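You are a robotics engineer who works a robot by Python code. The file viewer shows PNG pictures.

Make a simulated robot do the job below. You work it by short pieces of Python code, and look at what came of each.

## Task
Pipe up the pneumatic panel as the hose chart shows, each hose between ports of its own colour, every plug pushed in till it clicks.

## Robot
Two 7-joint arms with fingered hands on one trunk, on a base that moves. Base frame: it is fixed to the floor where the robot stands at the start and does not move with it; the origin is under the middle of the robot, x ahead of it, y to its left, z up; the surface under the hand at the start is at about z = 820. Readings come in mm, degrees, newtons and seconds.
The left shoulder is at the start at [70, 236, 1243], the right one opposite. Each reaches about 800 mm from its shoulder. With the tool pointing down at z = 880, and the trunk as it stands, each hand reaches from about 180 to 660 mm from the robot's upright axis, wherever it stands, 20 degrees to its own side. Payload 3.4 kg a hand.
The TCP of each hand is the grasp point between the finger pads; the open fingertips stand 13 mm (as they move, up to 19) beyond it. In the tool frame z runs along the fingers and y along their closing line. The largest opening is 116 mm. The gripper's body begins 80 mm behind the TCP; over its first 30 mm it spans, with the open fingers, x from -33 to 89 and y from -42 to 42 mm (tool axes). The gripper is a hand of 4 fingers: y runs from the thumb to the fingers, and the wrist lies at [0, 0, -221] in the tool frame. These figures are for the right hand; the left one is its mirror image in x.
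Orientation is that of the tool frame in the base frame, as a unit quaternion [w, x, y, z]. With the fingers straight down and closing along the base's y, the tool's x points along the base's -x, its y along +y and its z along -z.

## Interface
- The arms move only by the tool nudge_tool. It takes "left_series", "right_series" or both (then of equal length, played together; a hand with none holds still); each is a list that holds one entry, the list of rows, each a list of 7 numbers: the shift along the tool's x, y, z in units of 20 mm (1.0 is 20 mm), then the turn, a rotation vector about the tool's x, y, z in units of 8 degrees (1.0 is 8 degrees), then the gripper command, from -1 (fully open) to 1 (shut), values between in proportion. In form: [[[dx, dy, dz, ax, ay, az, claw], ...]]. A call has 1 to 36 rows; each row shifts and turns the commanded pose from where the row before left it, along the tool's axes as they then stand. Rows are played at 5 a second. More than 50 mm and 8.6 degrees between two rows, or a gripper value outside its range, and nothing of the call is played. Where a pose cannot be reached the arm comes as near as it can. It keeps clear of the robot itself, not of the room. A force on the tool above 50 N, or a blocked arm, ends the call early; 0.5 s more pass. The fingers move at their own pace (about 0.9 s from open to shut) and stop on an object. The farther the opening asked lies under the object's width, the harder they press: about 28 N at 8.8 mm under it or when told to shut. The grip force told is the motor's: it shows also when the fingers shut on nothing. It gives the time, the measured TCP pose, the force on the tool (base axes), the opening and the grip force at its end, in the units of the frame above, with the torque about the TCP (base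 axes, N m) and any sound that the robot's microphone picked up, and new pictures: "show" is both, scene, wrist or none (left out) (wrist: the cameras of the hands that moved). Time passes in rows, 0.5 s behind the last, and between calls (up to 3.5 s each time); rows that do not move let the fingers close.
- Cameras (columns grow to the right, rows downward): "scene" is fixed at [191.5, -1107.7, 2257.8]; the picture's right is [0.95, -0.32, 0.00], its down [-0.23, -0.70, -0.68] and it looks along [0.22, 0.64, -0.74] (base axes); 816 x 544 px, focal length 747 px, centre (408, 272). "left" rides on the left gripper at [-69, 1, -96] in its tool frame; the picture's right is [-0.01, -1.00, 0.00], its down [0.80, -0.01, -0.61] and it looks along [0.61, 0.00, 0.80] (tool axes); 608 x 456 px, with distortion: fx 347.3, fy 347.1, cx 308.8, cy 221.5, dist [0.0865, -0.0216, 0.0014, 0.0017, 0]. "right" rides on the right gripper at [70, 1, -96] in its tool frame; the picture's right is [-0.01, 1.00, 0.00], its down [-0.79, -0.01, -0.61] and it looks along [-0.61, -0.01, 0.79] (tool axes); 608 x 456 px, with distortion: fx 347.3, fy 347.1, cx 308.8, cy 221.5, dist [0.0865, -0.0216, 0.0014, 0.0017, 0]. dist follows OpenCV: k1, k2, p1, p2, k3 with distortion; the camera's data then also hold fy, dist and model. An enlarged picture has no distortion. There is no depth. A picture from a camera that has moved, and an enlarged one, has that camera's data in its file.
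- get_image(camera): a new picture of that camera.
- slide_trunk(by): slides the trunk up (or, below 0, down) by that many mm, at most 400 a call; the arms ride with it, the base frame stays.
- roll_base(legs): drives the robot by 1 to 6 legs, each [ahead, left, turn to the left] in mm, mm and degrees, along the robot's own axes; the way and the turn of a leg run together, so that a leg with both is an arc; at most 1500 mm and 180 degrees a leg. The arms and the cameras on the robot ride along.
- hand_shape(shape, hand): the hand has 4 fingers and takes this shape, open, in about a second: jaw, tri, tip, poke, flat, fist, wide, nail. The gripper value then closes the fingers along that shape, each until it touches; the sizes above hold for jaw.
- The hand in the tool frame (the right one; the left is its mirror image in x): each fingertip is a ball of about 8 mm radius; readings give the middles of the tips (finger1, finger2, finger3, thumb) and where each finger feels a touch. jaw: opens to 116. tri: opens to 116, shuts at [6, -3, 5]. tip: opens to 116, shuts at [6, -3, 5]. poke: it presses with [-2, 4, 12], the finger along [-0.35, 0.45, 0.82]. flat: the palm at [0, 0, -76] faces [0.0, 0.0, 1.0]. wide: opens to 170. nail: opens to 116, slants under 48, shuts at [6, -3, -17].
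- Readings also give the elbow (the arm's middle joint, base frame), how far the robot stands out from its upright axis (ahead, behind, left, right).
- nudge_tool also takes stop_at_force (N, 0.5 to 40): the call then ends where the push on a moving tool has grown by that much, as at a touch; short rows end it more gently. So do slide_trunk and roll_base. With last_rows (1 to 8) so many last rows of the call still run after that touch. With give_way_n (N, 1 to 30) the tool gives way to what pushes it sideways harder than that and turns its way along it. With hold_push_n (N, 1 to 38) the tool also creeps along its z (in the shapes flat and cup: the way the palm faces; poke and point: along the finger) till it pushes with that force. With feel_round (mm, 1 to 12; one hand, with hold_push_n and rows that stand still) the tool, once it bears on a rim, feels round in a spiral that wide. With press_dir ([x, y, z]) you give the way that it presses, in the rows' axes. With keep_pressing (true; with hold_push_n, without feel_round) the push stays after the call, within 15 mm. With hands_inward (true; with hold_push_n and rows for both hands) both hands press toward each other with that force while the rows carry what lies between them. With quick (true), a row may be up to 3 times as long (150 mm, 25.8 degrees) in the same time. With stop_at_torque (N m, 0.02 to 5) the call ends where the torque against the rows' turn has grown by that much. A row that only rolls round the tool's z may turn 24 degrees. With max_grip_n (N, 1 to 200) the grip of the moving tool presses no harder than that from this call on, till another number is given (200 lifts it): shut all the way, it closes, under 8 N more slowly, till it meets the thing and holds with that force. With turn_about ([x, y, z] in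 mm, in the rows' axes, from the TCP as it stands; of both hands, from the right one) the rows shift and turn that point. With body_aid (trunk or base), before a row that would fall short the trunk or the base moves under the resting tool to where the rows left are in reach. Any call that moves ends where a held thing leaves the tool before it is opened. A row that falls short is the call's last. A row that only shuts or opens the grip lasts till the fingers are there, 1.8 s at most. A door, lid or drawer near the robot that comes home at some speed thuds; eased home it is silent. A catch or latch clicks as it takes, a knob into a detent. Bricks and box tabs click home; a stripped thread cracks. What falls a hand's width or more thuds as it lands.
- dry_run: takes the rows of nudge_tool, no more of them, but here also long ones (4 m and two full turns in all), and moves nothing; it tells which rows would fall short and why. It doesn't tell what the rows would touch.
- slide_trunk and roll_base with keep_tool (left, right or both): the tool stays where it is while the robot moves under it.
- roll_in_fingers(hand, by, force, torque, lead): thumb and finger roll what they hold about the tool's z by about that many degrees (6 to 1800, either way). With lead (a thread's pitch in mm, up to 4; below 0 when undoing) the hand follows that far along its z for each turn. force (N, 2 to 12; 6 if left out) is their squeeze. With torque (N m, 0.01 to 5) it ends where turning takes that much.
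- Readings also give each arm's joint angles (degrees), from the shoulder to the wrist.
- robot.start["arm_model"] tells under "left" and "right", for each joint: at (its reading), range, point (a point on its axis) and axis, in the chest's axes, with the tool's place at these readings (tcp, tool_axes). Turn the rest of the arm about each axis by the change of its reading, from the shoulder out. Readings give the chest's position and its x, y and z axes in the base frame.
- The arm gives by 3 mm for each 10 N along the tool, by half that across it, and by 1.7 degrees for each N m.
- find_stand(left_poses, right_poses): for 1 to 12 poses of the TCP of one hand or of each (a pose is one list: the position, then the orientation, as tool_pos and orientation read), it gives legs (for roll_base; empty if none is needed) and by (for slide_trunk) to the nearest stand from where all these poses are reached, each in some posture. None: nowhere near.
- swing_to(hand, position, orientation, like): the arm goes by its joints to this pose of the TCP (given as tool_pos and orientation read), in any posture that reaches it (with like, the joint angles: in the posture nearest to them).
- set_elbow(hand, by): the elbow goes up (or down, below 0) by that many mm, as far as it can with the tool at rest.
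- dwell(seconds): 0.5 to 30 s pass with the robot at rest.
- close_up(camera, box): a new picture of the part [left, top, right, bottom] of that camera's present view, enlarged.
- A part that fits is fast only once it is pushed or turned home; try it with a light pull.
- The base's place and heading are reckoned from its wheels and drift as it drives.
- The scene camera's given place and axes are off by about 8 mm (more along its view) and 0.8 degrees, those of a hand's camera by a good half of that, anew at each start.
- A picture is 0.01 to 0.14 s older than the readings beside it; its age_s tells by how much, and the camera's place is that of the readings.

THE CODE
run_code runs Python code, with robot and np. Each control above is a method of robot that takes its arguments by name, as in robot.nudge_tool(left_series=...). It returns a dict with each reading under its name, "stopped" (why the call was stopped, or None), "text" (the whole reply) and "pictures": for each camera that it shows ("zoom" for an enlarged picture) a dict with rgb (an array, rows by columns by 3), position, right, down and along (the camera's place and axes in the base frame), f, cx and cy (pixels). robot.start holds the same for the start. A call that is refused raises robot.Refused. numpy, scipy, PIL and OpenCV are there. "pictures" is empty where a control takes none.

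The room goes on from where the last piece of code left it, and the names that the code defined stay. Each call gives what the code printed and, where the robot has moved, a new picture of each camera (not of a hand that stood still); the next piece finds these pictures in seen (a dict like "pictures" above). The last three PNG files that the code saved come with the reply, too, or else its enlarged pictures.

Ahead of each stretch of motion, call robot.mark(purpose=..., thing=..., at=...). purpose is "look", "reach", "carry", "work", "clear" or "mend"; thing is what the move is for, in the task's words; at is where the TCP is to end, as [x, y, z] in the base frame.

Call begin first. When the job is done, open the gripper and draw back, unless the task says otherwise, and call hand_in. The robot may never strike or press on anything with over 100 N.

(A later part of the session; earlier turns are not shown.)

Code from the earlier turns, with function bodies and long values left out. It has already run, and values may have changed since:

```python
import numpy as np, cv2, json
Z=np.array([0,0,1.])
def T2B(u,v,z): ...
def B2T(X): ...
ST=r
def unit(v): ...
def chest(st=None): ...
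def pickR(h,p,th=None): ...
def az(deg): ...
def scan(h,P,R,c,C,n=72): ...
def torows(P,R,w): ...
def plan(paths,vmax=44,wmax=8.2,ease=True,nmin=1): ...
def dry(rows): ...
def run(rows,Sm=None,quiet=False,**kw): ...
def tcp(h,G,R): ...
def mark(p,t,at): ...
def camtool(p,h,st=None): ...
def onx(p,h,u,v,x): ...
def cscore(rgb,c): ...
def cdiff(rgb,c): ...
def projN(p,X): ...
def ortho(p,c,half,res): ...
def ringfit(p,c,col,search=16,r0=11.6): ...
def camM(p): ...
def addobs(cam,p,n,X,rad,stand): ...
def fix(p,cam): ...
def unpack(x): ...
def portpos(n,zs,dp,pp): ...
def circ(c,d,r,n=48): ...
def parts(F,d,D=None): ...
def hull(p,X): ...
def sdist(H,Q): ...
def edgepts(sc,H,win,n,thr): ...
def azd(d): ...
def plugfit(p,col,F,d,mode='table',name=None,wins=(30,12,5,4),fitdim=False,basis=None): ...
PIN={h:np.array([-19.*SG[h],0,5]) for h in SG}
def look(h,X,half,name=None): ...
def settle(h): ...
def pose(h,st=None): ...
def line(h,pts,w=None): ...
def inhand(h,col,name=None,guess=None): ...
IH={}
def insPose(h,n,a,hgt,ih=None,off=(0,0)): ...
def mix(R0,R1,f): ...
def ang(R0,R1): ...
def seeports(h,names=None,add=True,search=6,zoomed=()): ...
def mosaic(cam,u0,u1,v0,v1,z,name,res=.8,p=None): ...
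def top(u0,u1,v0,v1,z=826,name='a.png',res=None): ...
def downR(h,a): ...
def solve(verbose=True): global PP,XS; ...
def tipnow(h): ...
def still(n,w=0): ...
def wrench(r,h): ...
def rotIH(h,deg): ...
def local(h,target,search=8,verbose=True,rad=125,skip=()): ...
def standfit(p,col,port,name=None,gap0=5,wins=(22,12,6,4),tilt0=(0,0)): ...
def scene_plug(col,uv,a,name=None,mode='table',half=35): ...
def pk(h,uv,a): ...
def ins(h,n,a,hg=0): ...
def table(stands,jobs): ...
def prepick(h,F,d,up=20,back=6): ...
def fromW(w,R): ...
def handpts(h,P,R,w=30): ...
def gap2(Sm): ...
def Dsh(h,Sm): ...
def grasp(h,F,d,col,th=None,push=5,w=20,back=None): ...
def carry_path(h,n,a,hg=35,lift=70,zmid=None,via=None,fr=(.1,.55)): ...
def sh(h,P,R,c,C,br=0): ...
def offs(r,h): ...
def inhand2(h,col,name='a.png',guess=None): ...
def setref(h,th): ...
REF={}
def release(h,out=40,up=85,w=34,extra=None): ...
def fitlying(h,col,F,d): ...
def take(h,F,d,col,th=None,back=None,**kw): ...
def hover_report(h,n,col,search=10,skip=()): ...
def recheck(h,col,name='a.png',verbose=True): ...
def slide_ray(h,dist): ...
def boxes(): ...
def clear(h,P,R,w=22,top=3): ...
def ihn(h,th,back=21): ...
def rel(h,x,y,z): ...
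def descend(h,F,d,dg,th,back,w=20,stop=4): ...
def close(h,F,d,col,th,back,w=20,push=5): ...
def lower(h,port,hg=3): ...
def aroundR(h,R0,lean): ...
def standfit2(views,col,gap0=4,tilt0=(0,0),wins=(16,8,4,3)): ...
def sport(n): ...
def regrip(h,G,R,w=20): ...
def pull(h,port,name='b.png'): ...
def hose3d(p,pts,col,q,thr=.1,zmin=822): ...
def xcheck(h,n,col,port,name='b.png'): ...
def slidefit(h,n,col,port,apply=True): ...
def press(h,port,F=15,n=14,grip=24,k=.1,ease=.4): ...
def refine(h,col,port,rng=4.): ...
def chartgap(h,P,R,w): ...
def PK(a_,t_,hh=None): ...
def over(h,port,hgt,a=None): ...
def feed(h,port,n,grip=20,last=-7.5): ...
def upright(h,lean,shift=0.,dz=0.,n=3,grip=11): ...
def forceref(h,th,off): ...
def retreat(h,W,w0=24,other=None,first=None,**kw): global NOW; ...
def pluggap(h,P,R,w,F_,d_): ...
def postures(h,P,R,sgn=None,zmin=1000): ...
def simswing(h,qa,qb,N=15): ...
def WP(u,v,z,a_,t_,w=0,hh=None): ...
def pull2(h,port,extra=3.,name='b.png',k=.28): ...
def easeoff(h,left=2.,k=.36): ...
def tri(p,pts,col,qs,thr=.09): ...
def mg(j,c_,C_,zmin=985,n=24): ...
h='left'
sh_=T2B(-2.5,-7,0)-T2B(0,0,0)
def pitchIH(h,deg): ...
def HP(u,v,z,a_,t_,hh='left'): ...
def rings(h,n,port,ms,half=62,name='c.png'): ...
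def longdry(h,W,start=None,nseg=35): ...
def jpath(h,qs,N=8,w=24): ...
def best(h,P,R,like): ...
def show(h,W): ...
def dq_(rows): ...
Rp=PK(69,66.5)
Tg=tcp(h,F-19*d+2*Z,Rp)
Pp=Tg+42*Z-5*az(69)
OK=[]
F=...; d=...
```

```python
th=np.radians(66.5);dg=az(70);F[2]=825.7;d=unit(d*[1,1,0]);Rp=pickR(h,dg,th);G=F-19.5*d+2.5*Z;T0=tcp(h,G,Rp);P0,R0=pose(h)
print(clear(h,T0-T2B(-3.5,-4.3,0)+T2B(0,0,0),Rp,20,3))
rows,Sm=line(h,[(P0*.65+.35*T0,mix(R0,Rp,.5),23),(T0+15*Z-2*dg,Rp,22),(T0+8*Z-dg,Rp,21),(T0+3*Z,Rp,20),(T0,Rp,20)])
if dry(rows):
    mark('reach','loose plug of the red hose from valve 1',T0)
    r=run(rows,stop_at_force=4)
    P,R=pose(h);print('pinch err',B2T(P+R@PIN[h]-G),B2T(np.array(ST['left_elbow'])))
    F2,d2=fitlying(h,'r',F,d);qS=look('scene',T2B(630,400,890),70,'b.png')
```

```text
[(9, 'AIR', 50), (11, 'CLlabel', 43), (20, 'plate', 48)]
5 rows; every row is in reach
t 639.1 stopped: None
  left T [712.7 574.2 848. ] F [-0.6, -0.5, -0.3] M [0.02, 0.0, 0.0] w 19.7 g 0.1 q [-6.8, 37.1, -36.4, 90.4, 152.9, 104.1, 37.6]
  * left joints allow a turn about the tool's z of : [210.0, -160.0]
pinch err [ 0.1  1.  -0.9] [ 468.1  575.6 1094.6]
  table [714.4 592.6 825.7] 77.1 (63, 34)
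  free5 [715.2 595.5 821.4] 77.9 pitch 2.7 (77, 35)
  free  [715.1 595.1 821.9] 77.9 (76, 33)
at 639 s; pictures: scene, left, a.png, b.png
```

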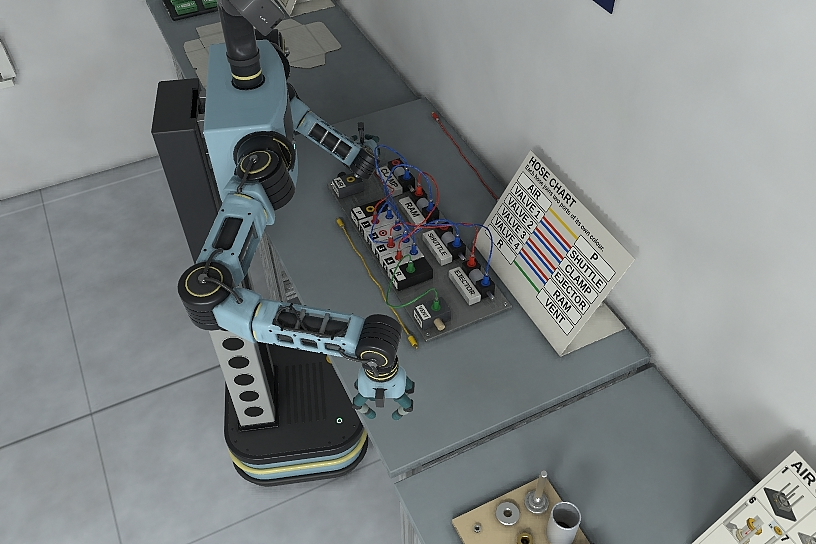

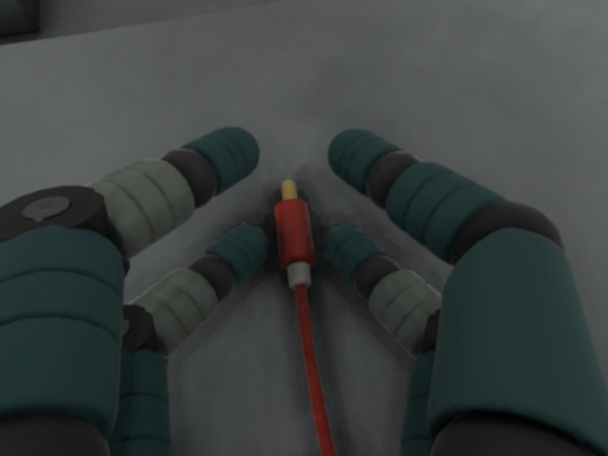

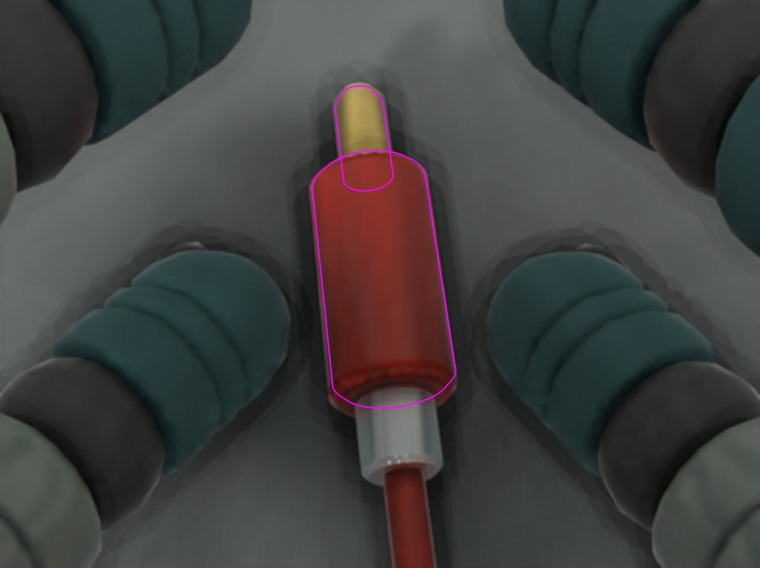

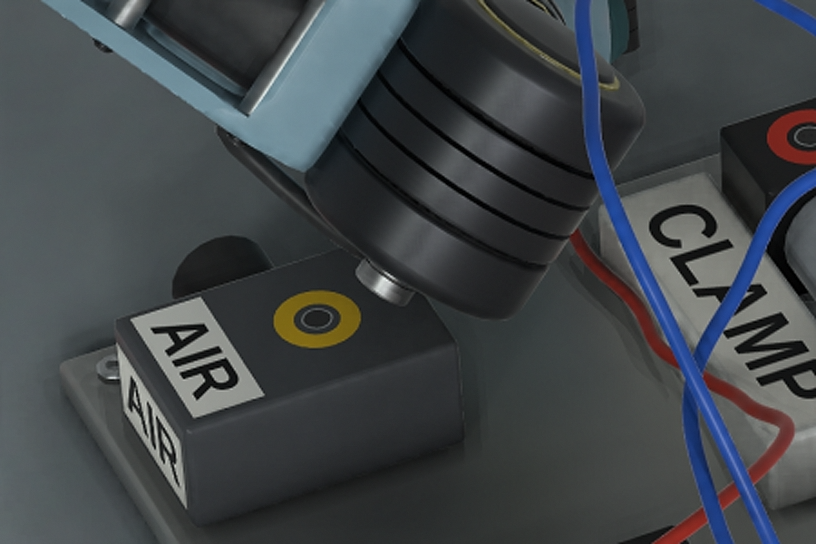

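```python
r=close(h,T2B(714.4,592.6,825.7),d2,'r',th,19.3,w=20,push=6)
```

```text
t 641.6 stopped: None
  left T [713.3 574.4 846.6] F [0.5, -0.4, 5.3] M [0.0, -0.1, 0.0] w 3.1 g 12.2 q [-6.6, 36.8, -36.4, 89.7, 152.6, 103.6, 37.9]
  * left_mean force : [1.14, -0.04, 5.2]
  * left_touch : [None, [19.1, 5.3, 6.0], [20.0, -9.1, 7.7], None]
  * right_mean force : [-0.03, -0.01, -0.01]
  * left joints allow a turn about the tool's z of : [210.0, -150.0]
  touch offset -0.6 -> axis offset -1.4 (toward camera +), z 6.8, sep 11.7
  pinch [710.9 570.3 826.3] behind by lying fit 22.5, above axis 0.6 [[-18.6, 4.3, 4.1], [18.6, 11.3, 3.9], [19.0, -12.1, 5.7], [-18.9, -6.7, 2.9]]
in hand F [11.1  0.7 22.1] theta 70.5 yaw 3.4 pinch behind 18.8 off-axis [1.6 0.4 0.6] (58, 26)
  ref [11.7  0.7 23.1] theta 68.5 offset 0.1 behind 19.5
at 642 s; pictures: scene, left, a.png
```

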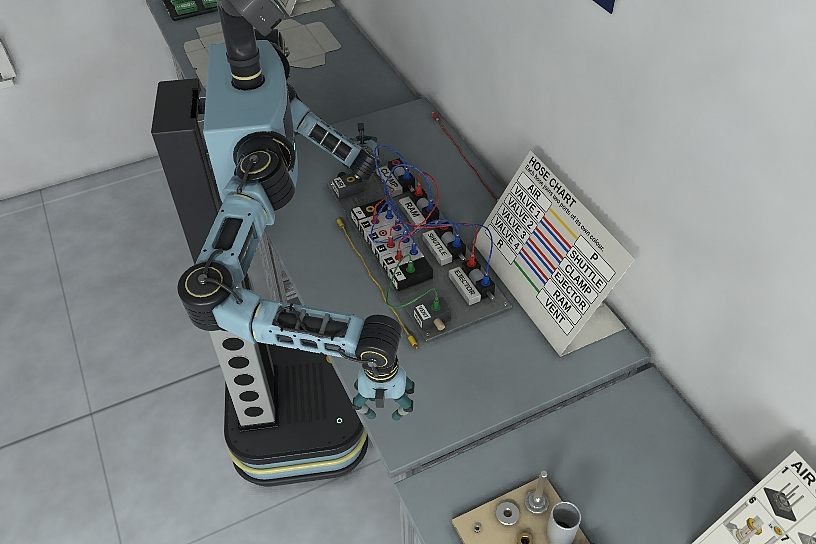

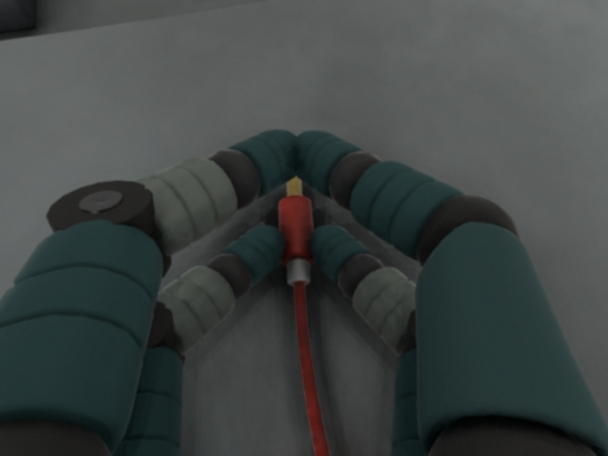

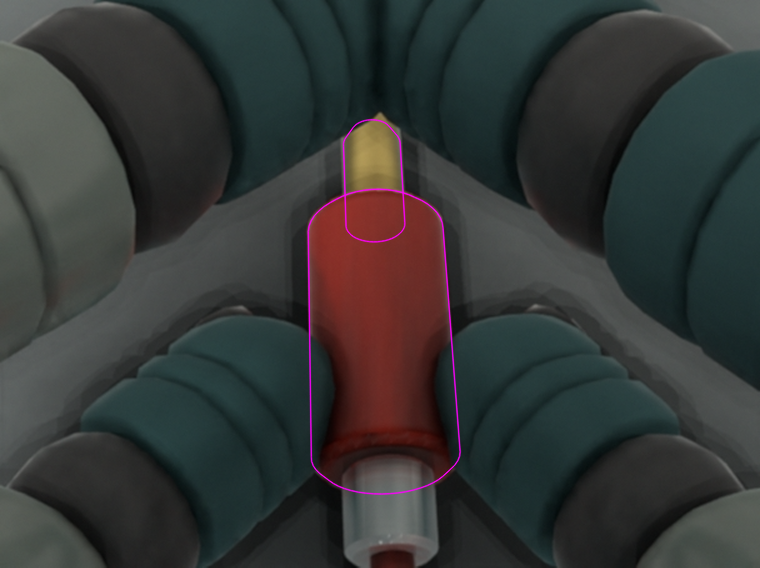

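```python
refit_flat(h,'r');REF[h]=IH[h]
P0,R0=pose(h);G0=P0+R0@PIN[h];shf=T2B(-3.5,-4.3,0)-T2B(0,0,0)
G1=T2B(722,562,B2T(G0)[2])
def WG(G,a_,t_,w=0):R=PK(a_,t_);return (tcp(h,G,R),R,w)
W=[WG(G0+6*Z,67,66),WG((G0+G1)/2+11*Z,45,65),WG(G1+7*Z,24,66),WG(G1+1.5*Z,18,66.5)]
rows,Sm=plan({h:W},vmax=20,wmax=7)
print([clear(h,p-shf,r,10,1)[0][:2] for p,r in zip(*Sm[h][:2])]);print(clear(h,WG(G1,18,76)[0]-shf,PK(18,76),10,3))
dry(rows)
Wc=[WG(G1,18,76),WG(G1+20*Z,16,75),WP(750,535,915,0,66),WP(790,490,1000,-15,45),WP(805,390,1100,-5,20),WP(785,250,1125,10,-5),WP(770,140,1090,15,-14)]
S_=longdry(h,W+Wc);print(Dsh(h,S_));print([int(np.linalg.norm(p+r@PIN[h]-PP['V1r']-36*Z)) for p,r in zip(*S_[h][:2])])
```

```text
recheck: pitch 0.0 lateral -0.1 yaw 0.3 axial 0.3 68 32
[(7, 'AIR'), (10, 'AIR'), (5, 'AIR'), (10, 'AIR'), (9, 'airknob'), (13, 'airknob'), (21, 'airknob'), (25, 'plate'), (25, 'plate'), (24, 'plate')]
[(21, 'airknob', 50), (21, 'plate', 43), (25, 'AIR', 52)]
9 rows; every row is in reach
left hand would fall short: row 23, 24, 25, 26, 27, 28, 29, 30, 31, 32, 33, 34, 35 (row 23: joint 2, 5 at its end (1 is at the shoulder); short by 30.0 mm and 5.0 degrees; another posture of the arm reaches the last pose; with body_aid the robot looks for a place from which the rows are in reach)
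[452, 435, 425, 416, 409, 404, 402, 401, 401, 405, 415, 431, 424, 396, 373, 353, 335, 316, 304, 296, 291, 286, 283, 287, 299, 317, 336, 356, 376, 396, 418, 440, 455, 470, 485, 500]
[365, 363, 362, 361, 361, 360, 360, 359, 359, 359, 360, 360, 358, 352, 346, 341, 337, 335, 335, 335, 335, 333, 331, 330, 330, 327, 320, 312, 304, 297, 291, 287, 282, 276, 270, 267]
at 642 s; pictures: scene, a.png
```

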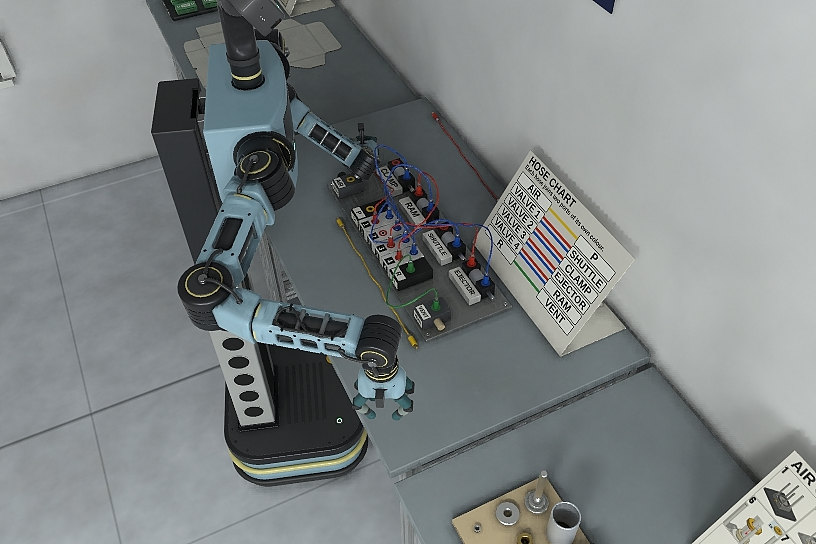

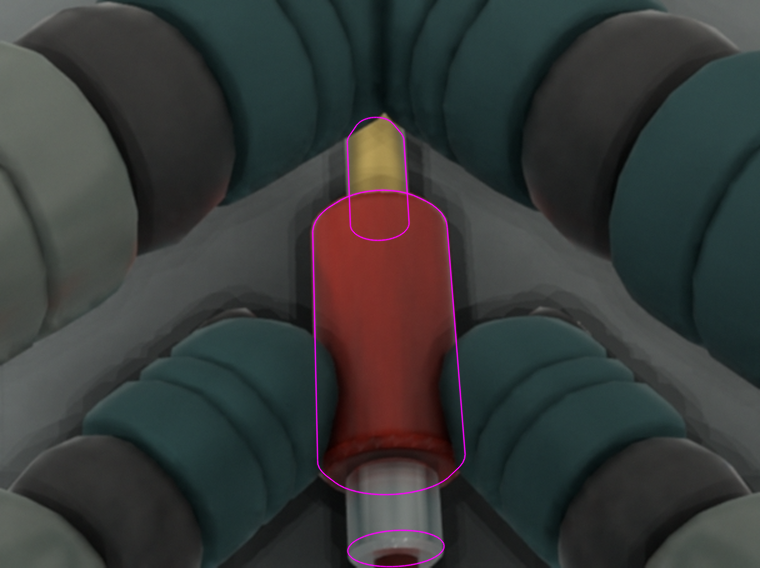

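```python
W=[WG(G0+11*Z,66,65.5),WG((G0+G1)/2+15*Z,45,65),WG(G1+9*Z,24,66),WG(G1+2*Z,18,66.5)]
rows,Sm=plan({h:W},vmax=20,wmax=7.5)
print([clear(h,p-shf,r,10,1)[0][:2] for p,r in zip(*Sm[h][:2])])
if dry(rows):
    mark('carry','red hose plug: turn clear of the AIR block',Sm[h][0][-1])
    r=run(rows,Sm);offs(r,h);recheck(h,'r','a.png');print(B2T(np.array(ST['left_elbow'])))
```

```text
[(7, 'AIR'), (13, 'AIR'), (7, 'AIR'), (12, 'AIR'), (13, 'airknob'), (16, 'airknob'), (23, 'airknob'), (27, 'plate'), (25, 'plate'), (24, 'plate')]
9 rows; every row is in reach
t 644.0 stopped: None
  left T [725.9 565.1 847.4] F [0.2, -0.8, 1.1] M [0.04, 0.02, 0.0] w 3.1 g 11.8 q [-28.3, 60.0, -39.6, 102.0, 127.2, 68.6, 44.2]
  * left_touch : [None, [19.1, 6.0, 5.2], [19.7, -7.3, 5.6], None]
  * left joints allow a turn about the tool's z of : [220.0, -140.0]
  err left [ 0.7  3.6 -0.3] 0.4
  touch offset -0.4 -> axis offset -0.9 (toward camera +), z 5.4, sep 11.7
  recheck: pitch 0.2 lateral -0.1 yaw -0.1 axial -0.3 68 33
[ 444.4  664.8 1180.3]
at 644 s; pictures: scene, left, a.png
```

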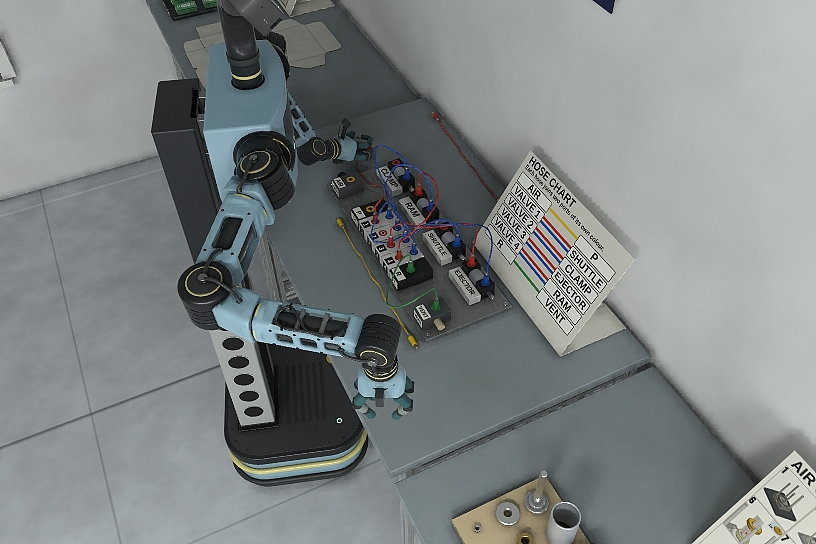

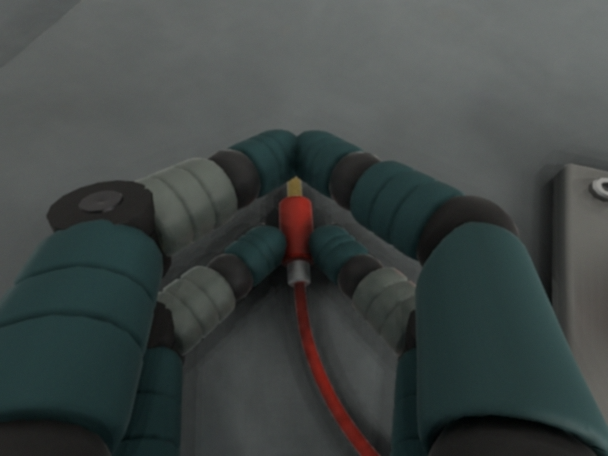

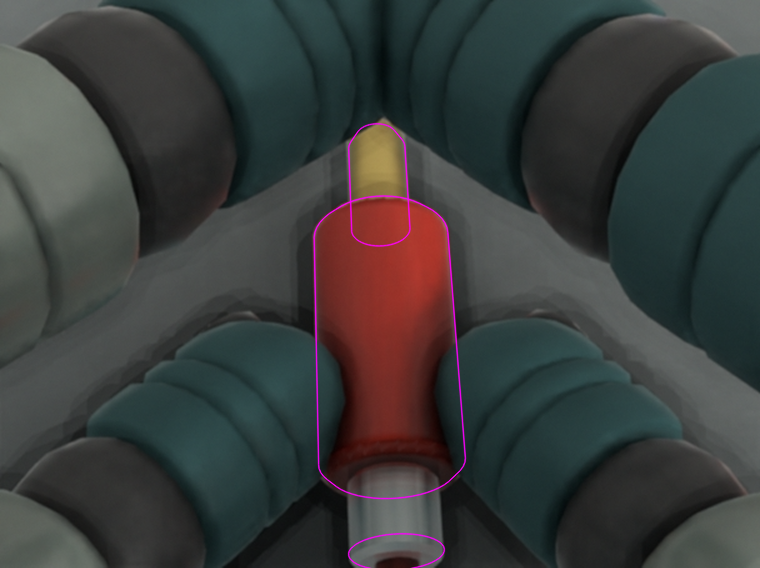

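```python
P0,R0=pose(h);G=P0+R0@PIN[h];th=np.radians(76)
pts=[(tcp(h,G-.5*Z*f,PK(18,66.5+9.5*f)),PK(18,66.5+9.5*f),14) for f in(.4,.8,1.)]
rows,Sm=line(h,pts);rows[h]=still(1,14)+rows[h]
mark('mend','red hose plug: better pinch',pts[-1][0])
r=run(rows,quiet=True);P,R=pose(h);print(B2T(P+R@PIN[h]),r['left_ft_force'])
Ft,dt=IH[h];F2,d2=fitlying(h,'r',(P0+R0@Ft)*[1,1,0]+825.7*Z,az(22))
```

```text
[722.8 565.3 827.3] [-0.1, 0.3, 0.5]
  table [740.  580.9 825.7] 44.2 (75, 29)
  free5 [742.3 582.1 823.1] 45.6 pitch 2.1 (70, 32)
  free  [740.7 581.3 824.9] 44.5 (71, 30)
at 646 s; pictures: scene, left, a.png
```

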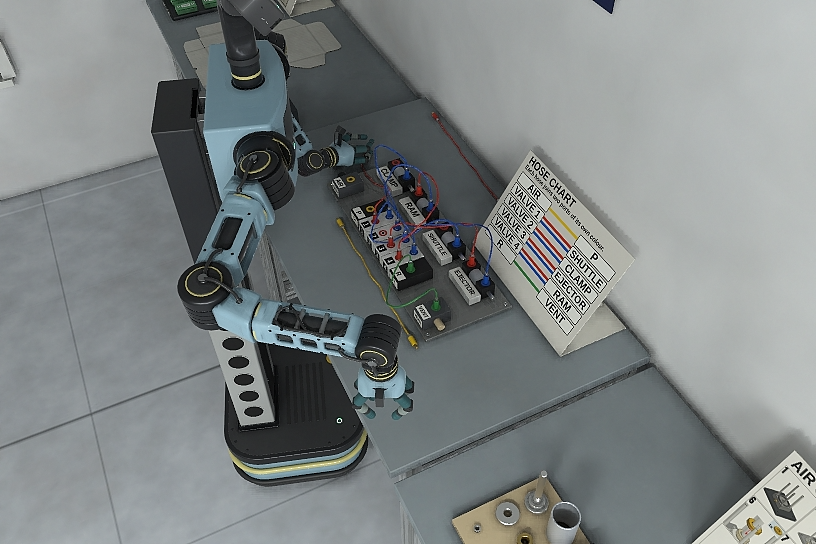

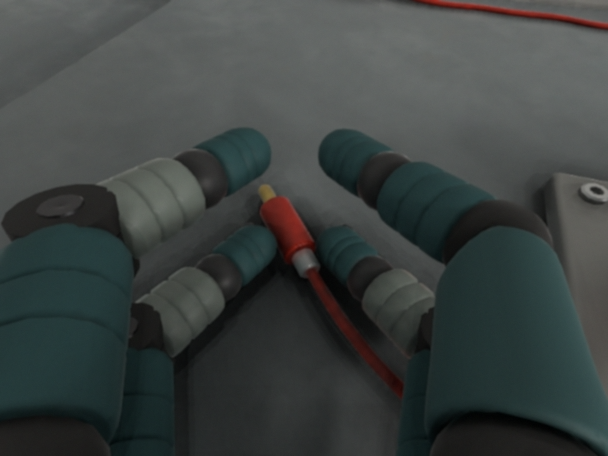

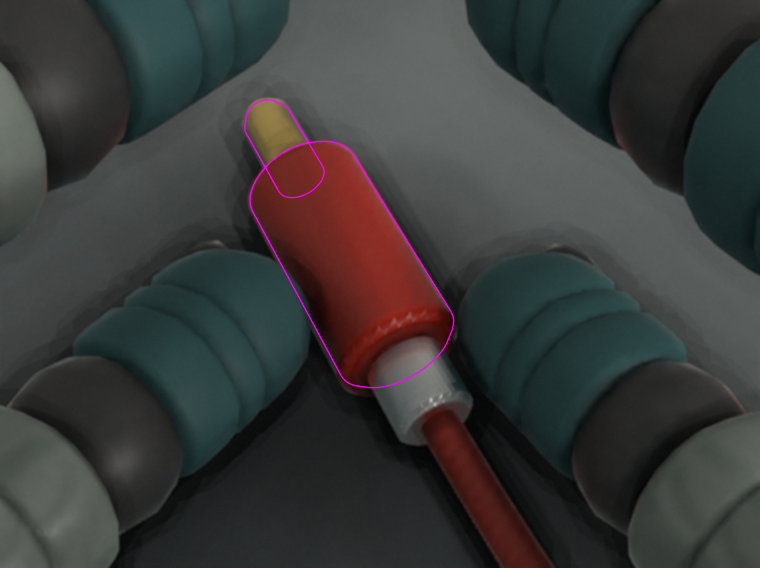

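```python
F=T2B(740.4,581.1,825.5);d=az(44.5)
for t_ in(76,75,74):print(t_,[(a_,clear(h,tcp(h,F-17.5*d+1.3*Z,PK(a_,t_))-shf,PK(a_,t_),16,1)[0]) for a_ in(22,25,28,31,34)])
```

```text
76 [(22, (14, 'AIR', 52)), (25, (5, 'AIR', 52)), (28, (-4, 'AIR', 52)), (31, (-11, 'AIR', 52)), (34, (-17, 'AIR', 52))]
75 [(22, (16, 'AIR', 52)), (25, (7, 'AIR', 52)), (28, (-1, 'AIR', 52)), (31, (-8, 'AIR', 52)), (34, (-13, 'AIR', 52))]
74 [(22, (18, 'AIR', 52)), (25, (9, 'AIR', 52)), (28, (1, 'AIR', 52)), (31, (-5, 'AIR', 52)), (34, (-10, 'AIR', 52))]
at 646 s; pictures: none, as the robot has not moved
```

```python
th=np.radians(75.5);Rp=PK(23,75.5);G=F-18*d+2*Z;T0=tcp(h,G,Rp)
rows,Sm=line(h,[(T0+.5*Z,Rp,17),(T0,Rp,17)])
r=run(rows,quiet=True);P,R=pose(h);print(B2T(P+R@PIN[h]-G),r['left_ft_force'])
F2,d2=fitlying(h,'r',F,d)
```

```text
[ 0.3 -0.9 -1.2] [-0.6, 0.4, -0.1]
  table [739.6 580.6 825.5] 44.7 (77, 30)
  free5 [741.4 581.6 823.3] 45.5 pitch 1.9 (78, 32)
  free  [741.  581.4 823.6] 45.1 (76, 31)
at 647 s; pictures: scene, left, a.png
```

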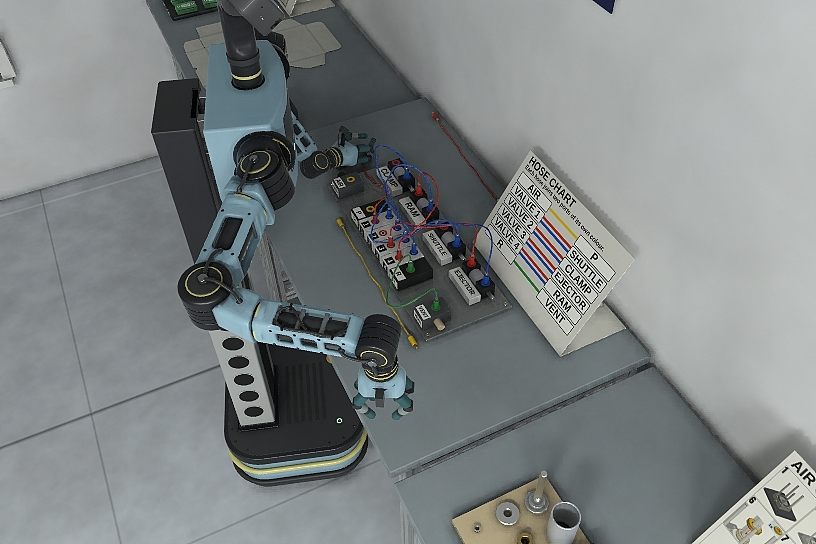

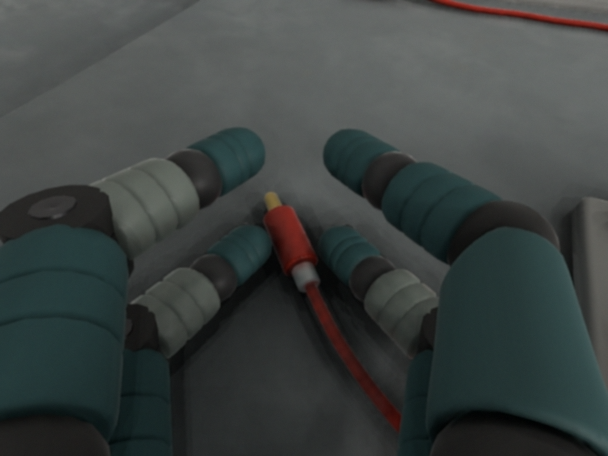

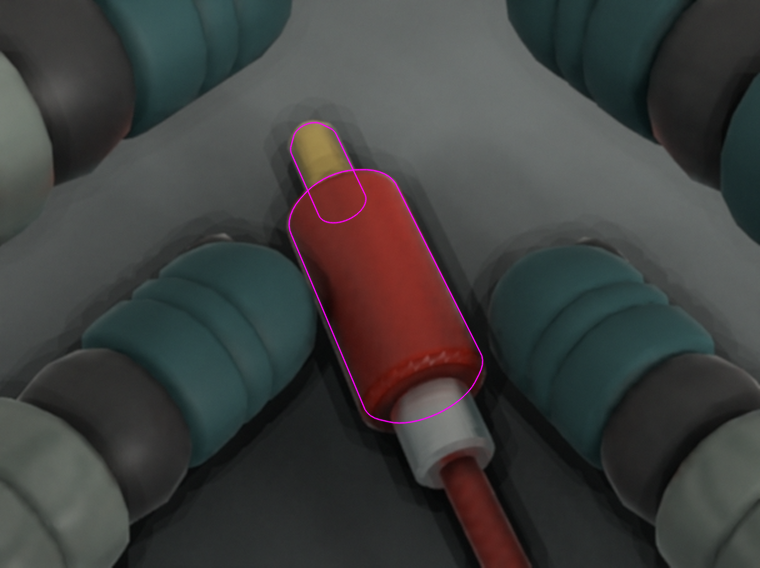

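```python
r=close(h,T2B(739.8,580.7,825.5),az(44.8),'r',th,17.8,w=17,push=6)
```

```text
t 648.9 stopped: None
  left T [728.  566.2 846.2] F [-0.3, 0.6, 6.1] M [0.06, -0.01, 0.06] w 2.8 g 12.0 q [-24.7, 50.0, -40.1, 92.7, 117.7, 75.2, 46.2]
  * left_mean force : [-0.14, 0.07, 5.11]
  * left_touch : [None, [19.6, 8.7, 7.0], [19.3, -7.2, 4.1], None]
  * right_mean force : [0.06, 0.13, -0.02]
  * left joints allow a turn about the tool's z of : [230.0, -130.0]
  touch offset -0.5 -> axis offset -1.3 (toward camera +), z 5.5, sep 12.0
  pinch [727.  568.7 826.2] behind by lying fit 17.5, above axis 0.7 [[-19.3, 5.8, 4.9], [19.3, 12.7, 5.0], [19.2, -11.3, 4.3], [-18.8, -4.6, 2.9]]
in hand F [15.1  4.3 23.5] theta 63.1 yaw 10.6 pinch behind 18.7 off-axis [-4.4 -0.8 -2.1] (71, 12)
  ref [15.3  4.3 23.7] theta 69.3 offset -3.1 behind 19.3
at 649 s; pictures: scene, left, a.png
```

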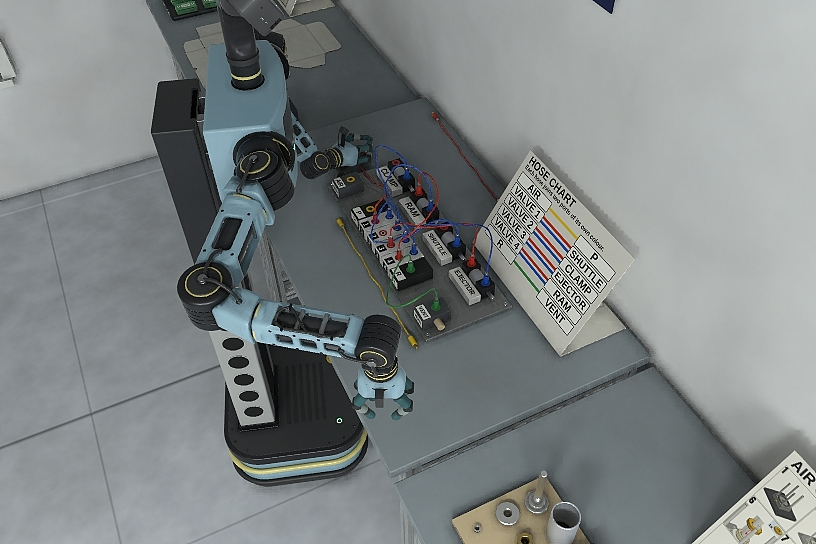

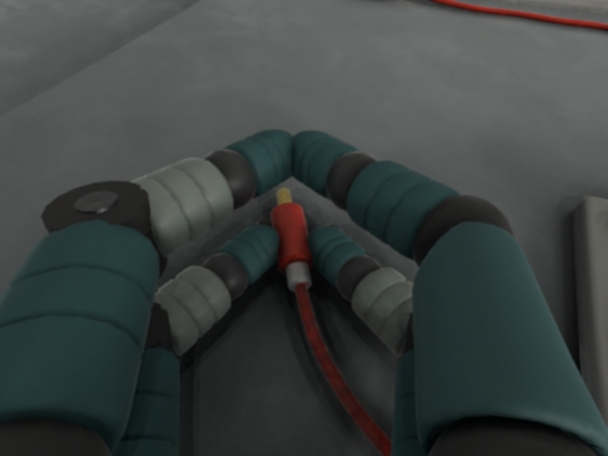

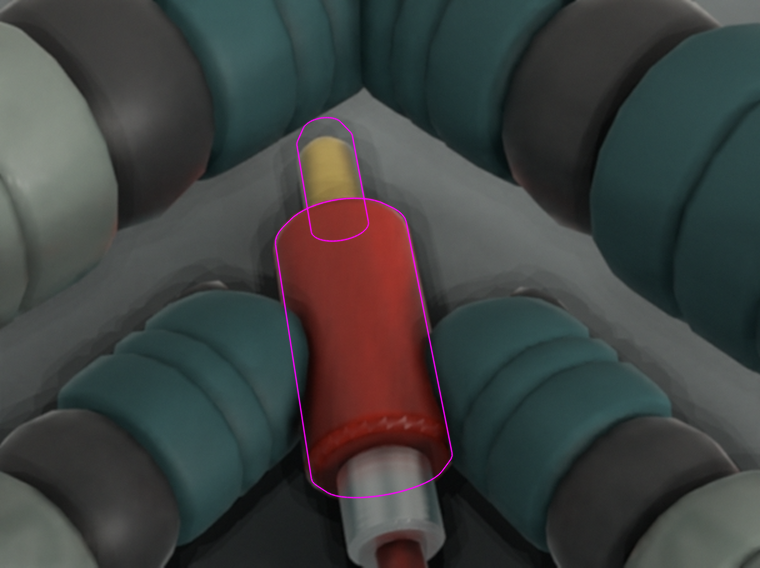

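```python
forceref(h,th,-1.0);refit_flat(h,'r');REF[h]=IH[h];refit_flat(h,'r');REF[h]=IH[h];print(IH[h],np.degrees(np.arcsin(IH[h][1][1])),(IH[h][0]-PIN[h])@IH[h][1])
P0,R0=pose(h);c,C=chest();n='SHr';OK=[]
for (a1,t1,a2,t2) in[(-10,62,-30,35),(-20,55,-45,30),(-25,66,-50,45),(-30,70,-60,50),(-5,50,-20,22),(-15,45,-40,20),(-35,60,-55,35),(-40,72,-70,45)]:
    W=[(P0+16*Z,R0,0),WP(745,550,900,a1,t1),WP(760,510,1000,a2,t2),WP(750,420,1150,a2*.6,5),WP(745,270,1190,a2*.15,-8),WP(760,140,1110,12,-14)]
    rows,Sm=plan({h:W},vmax=44,wmax=8.2);t=dq_(rows);print((a1,t1,a2,t2),min(Dsh(h,Sm)),max([int(np.linalg.norm(p+r@PIN[h]-PP['V1r']-36*Z)) for p,r in zip(*Sm[h][:2])]),len(rows[h]),t[:140])
    if 'every row' in t:OK.append(((a1,t1,a2,t2),W))
```

```text
ref [15.2  4.3 23.6] behind 19.4
  recheck: pitch -0.0 lateral 0.0 yaw 0.1 axial -1.2 60 31
  recheck: pitch -0.0 lateral 0.0 yaw -0.0 axial -0.0 60 30
(array([15.5,  4.2, 22.5]), array([-0.2,  0.2,  1. ])) 10.316699136046536 18.234643670488804
(-10, 62, -30, 35) 289 368 22 every row is in reach
(-20, 55, -45, 30) 306 368 23 left hand would fall short: row 21, 22, 23 (row 21: joint 1, 2 at its end (1 is at the shoulder); short by 31.0 mm and 4.0 degrees; another 
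(-25, 66, -50, 45) 298 368 24 left hand would fall short: row 14, 15, 16, 17, 18, 19, 20, 21 (row 14: joint 2, 7 at its end (1 is at the shoulder); short by 30.0 mm and 7
(-30, 70, -60, 50) 305 368 26 left hand would fall short: row 15, 16, 17, 18, 19, 20, 21, 22, 23 (row 15: joint 2, 7 at its end (1 is at the shoulder); short by 7.0 mm an
(-5, 50, -20, 22) 306 368 22 left hand would fall short: row 11, 21, 22 (row 11: joint 2, 5 at its end (1 is at the shoulder); short by 33.0 mm and 4.0 degrees; another 
(-15, 45, -40, 20) 316 368 23 left hand would fall short: row 21, 22, 23 (row 21: joint 1, 2 at its end (1 is at the shoulder); short by 31.0 mm and 4.0 degrees; another 
(-35, 60, -55, 35) 309 368 25 left hand would fall short: row 15, 16, 17, 18, 19, 20, 21, 22 (row 15: joint 2, 7 at its end (1 is at the shoulder); short by 42.0 mm and 9
(-40, 72, -70, 45) 316 368 28 left hand would fall short: row 17, 18, 19, 20, 21, 22, 23, 24, 25, 26 (row 17: joint 2, 7 at its end (1 is at the shoulder); short by 21.0
at 649 s; pictures: scene, a.png
```

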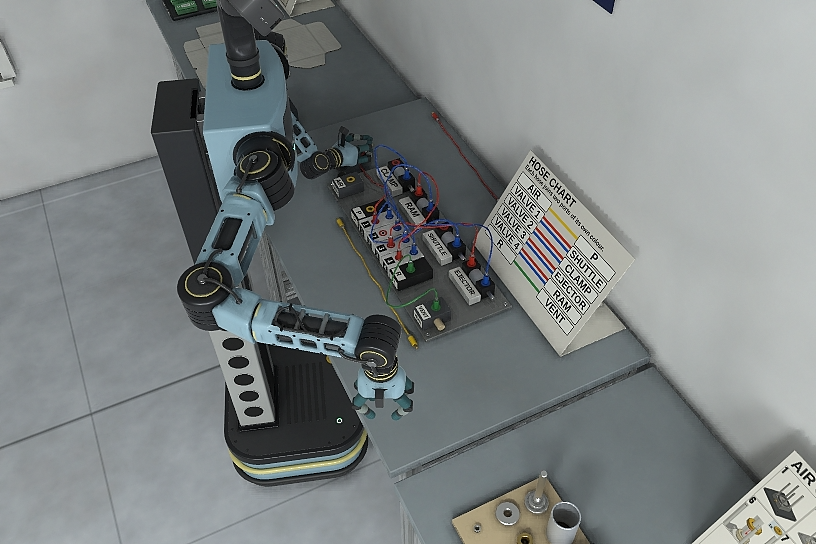

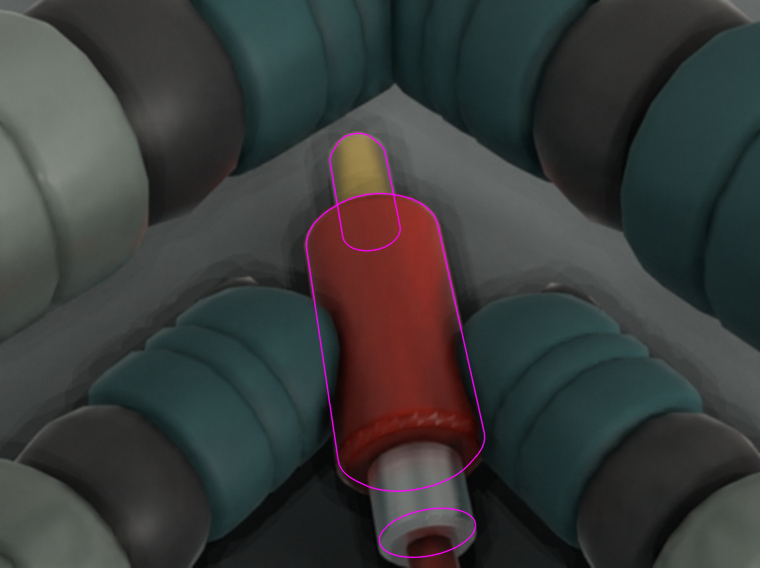

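```python
W=[(P0+16*Z,R0,0),WP(745,548,900,-10,62),WP(758,500,1000,-30,35)]
rows,Sm=plan({h:W},vmax=36,wmax=7.5)
if dry(rows):
    mark('carry','red hose plug to SHUTTLE red port',PP[n]+90*Z)
    r=run(rows,Sm);offs(r,h);recheck(h,'r','a.png');print(B2T(np.array(ST['left_elbow'])));qS=look('scene',T2B(680,330,960),170,'b.png')
```

```text
11 rows; every row is in reach
t 651.8 stopped: None
  left T [ 769.5  493.3 1012.8] F [-0.8, 0.3, -0.2] M [-0.03, -0.01, 0.02] w 2.3 g 12.5 q [-22.2, 135.7, -38.5, 130.4, 122.5, 20.2, 80.3]
  * left_touch : [None, [18.1, 7.5, 6.3], [19.6, -5.8, 3.6], None]
  * left joints allow a turn about the tool's z of : [260.0, -140.0]
  err left [ 1.3  0.5 -2.4] 0.4
  touch offset 0.1 -> axis offset 0.3 (toward camera +), z 5.0, sep 12.0
  recheck: pitch -1.9 lateral -0.1 yaw -3.5 axial 0.4 61 31
[ 574.5  596.1 1484.6]
at 652 s; pictures: scene, left, a.png, b.png
```

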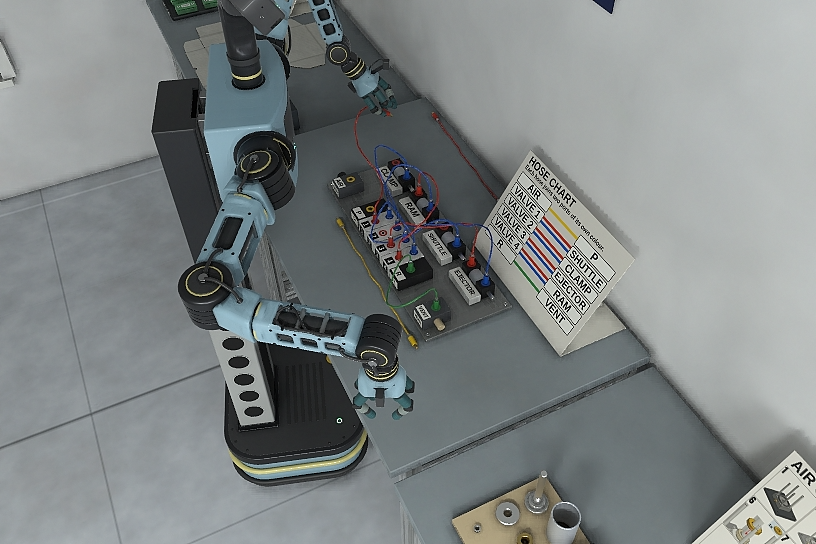

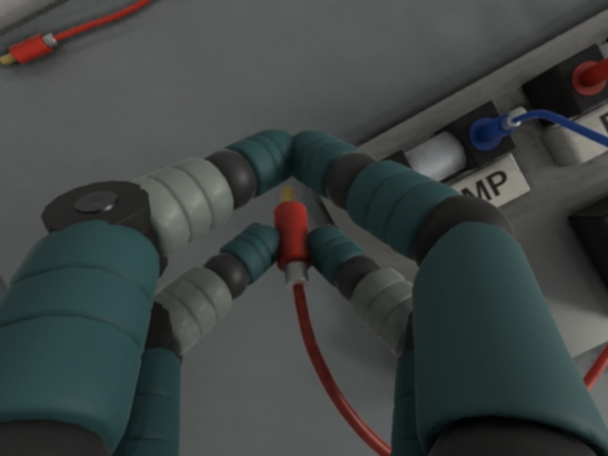

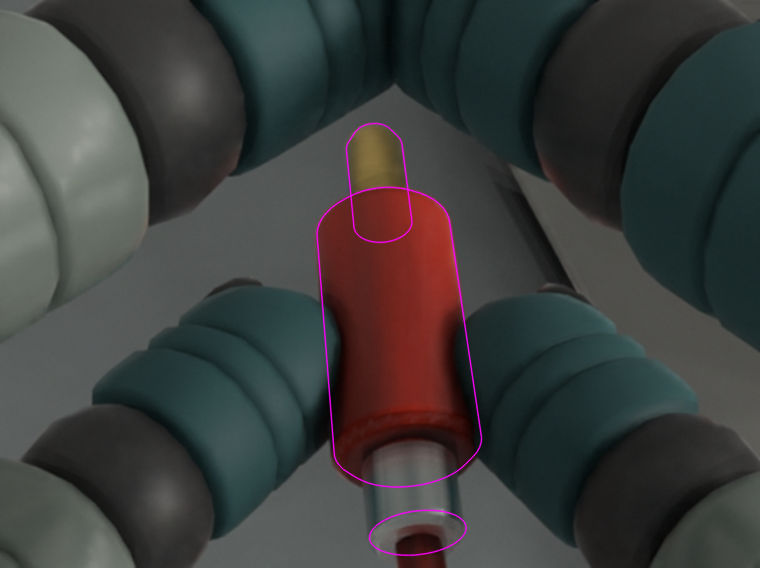

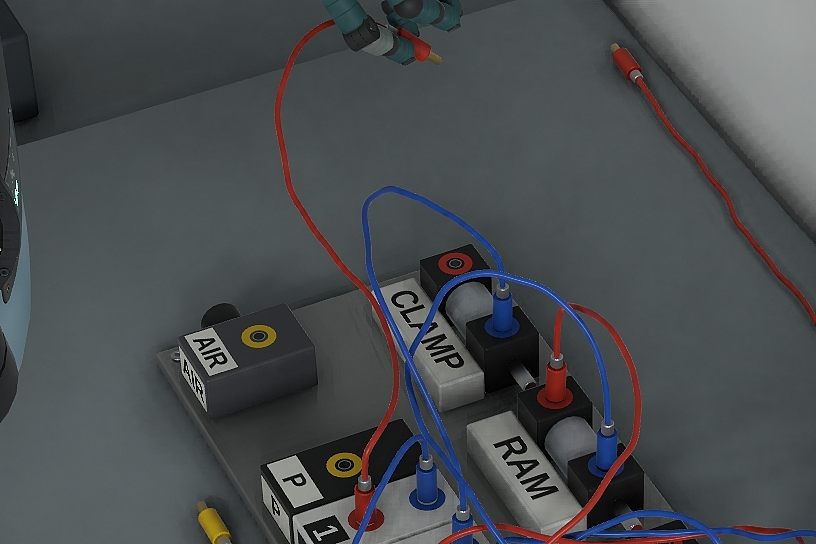

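```python
REF[h]=IH[h];q0=np.array(ST['left_joint angles']);c,C=chest()
Ps,Rs=insPose(h,'SHr',12,150)
for W in([WP(735,400,1135,-18,5),WP(740,270,1180,-4,-8),WP(760,140,1110,12,-14)],[WP(750,420,1110,-25,0),WP(745,280,1170,-10,-10),WP(760,140,1110,12,-14)]):
    rows,Sm=plan({h:W},vmax=36,wmax=7.5);print(dq_(rows),Dsh(h,Sm))
for E in(WP(735,390,1140,-15,0),WP(740,300,1170,-8,-8)):
    o,D=scan(h,E[0],E[1],c,C,36);o=[x for x in o if x[1][5]<0 and x[1][4]>0 and x[0]>8];print(D)
    for x in o:print('  ',round(x[0]),x[1].round(),B2T(x[2]).round())
    qE=min(o,key=lambda x:np.abs(x[1]-q0).sum())[1];print(qE.round());show(h,jpath(h,[q0,qE],6))
```

```text
left hand would fall short: row 12, 13, 14 (row 12: joint 1, 2 at its end (1 is at the shoulder); short by 37.0 mm and 4.0 degrees; another posture of [299, 287, 275, 274, 286, 310, 333, 357, 383, 411, 432, 452, 471, 485, 492]
left hand would fall short: row 12, 13, 14, 15 (row 12: joint 1, 2 at its end (1 is at the shoulder); short by 4.0 mm and 0.0 degrees; another posture [299, 295, 293, 299, 313, 334, 353, 366, 382, 401, 420, 437, 455, 472, 485, 492]
336.9994337656403
   15 [  79.   74.  -70.  121.   92. -100.  139.] [ 597.  641. 1313.]
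   23 [ 113.   75. -107.  121.   98.  -92.  138.] [ 592.  643. 1354.]
   11 [ 139.   70. -136.  121.  104.  -83.  137.] [ 586.  638. 1394.]
   23 [-41. 110.  44. 121. 104. -83. 137.] [ 586.  638. 1394.]
   23 [-28. 117.  28. 121. 110. -76. 134.] [ 579.  626. 1433.]
   21 [-21. 126.  18. 121. 116. -68. 131.] [ 572.  608. 1469.]
   12 [-18. 135.  11. 121. 124. -61. 126.] [ 564.  583. 1500.]
[-18. 135.  11. 121. 124. -61. 126.]
   [ 759.  466. 1005.] wrist [ 685.  528. 1210.] V1r 300 zaz -37 pitch 60 xaz -26 (123, 'plugCLb')
   [ 758.  439. 1019.] wrist [ 710.  499. 1232.] V1r 284 zaz -45 pitch 65 xaz -23 (121, 'plugCLb')
   [ 755.  419. 1040.] wrist [ 730.  469. 1259.] V1r 278 zaz -53 pitch 71 xaz -22 (134, 'plugCLb')
   [ 750.  404. 1067.] wrist [ 744.  440. 1291.] V1r 280 zaz -60 pitch 77 xaz -20 (158, 'plugCLb')
   [ 744.  394. 1101.] wrist [ 752.  412. 1327.] V1r 292 zaz -67 pitch 83 xaz -18 (172, 'wall')
code322:12: RuntimeWarning: invalid value encountered in arcsin
  print('  ',B2T(g).round(),'wrist',B2T(p_-221*z_).round(),'V1r %d'%np.linalg.norm(g-PP['V1r']-36*Z),'zaz %d pitch %d'%(azd(z_),np.degrees(np.arcsin(-z_[2]))),'xaz %d'%azd(x_),clear(h,p_,r_,24,1)[0][:2])
Traceback (most recent call last):
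  File "code339", line 8, in <module>
    qE=min(o,key=lambda x:np.abs(x[1]-q0).sum())[1];print(qE.round());show(h,jpath(h,[q0,qE],6))
                                                                      ~~~~^^^^^^^^^^^^^^^^^^^^^^
  File "code322", line 12, in show
    print('  ',B2T(g).round(),'wrist',B2T(p_-221*z_).round(),'V1r %d'%np.linalg.norm(g-PP['V1r']-36*Z),'zaz %d pitch %d'%(azd(z_),np.degrees(np.arcsin(-z_[2]))),'xaz %d'%azd(x_),clear(h,p_,r_,24,1)[0][:2])
                                                                                                       ~~~~~~~~~~~~~~~~~^~~~~~~~~~~~~~~~~~~~~~~~~~~~~~~~~~~~~~~~
ValueError: cannot convert float NaN to integer
at 652 s; pictures: scene
```

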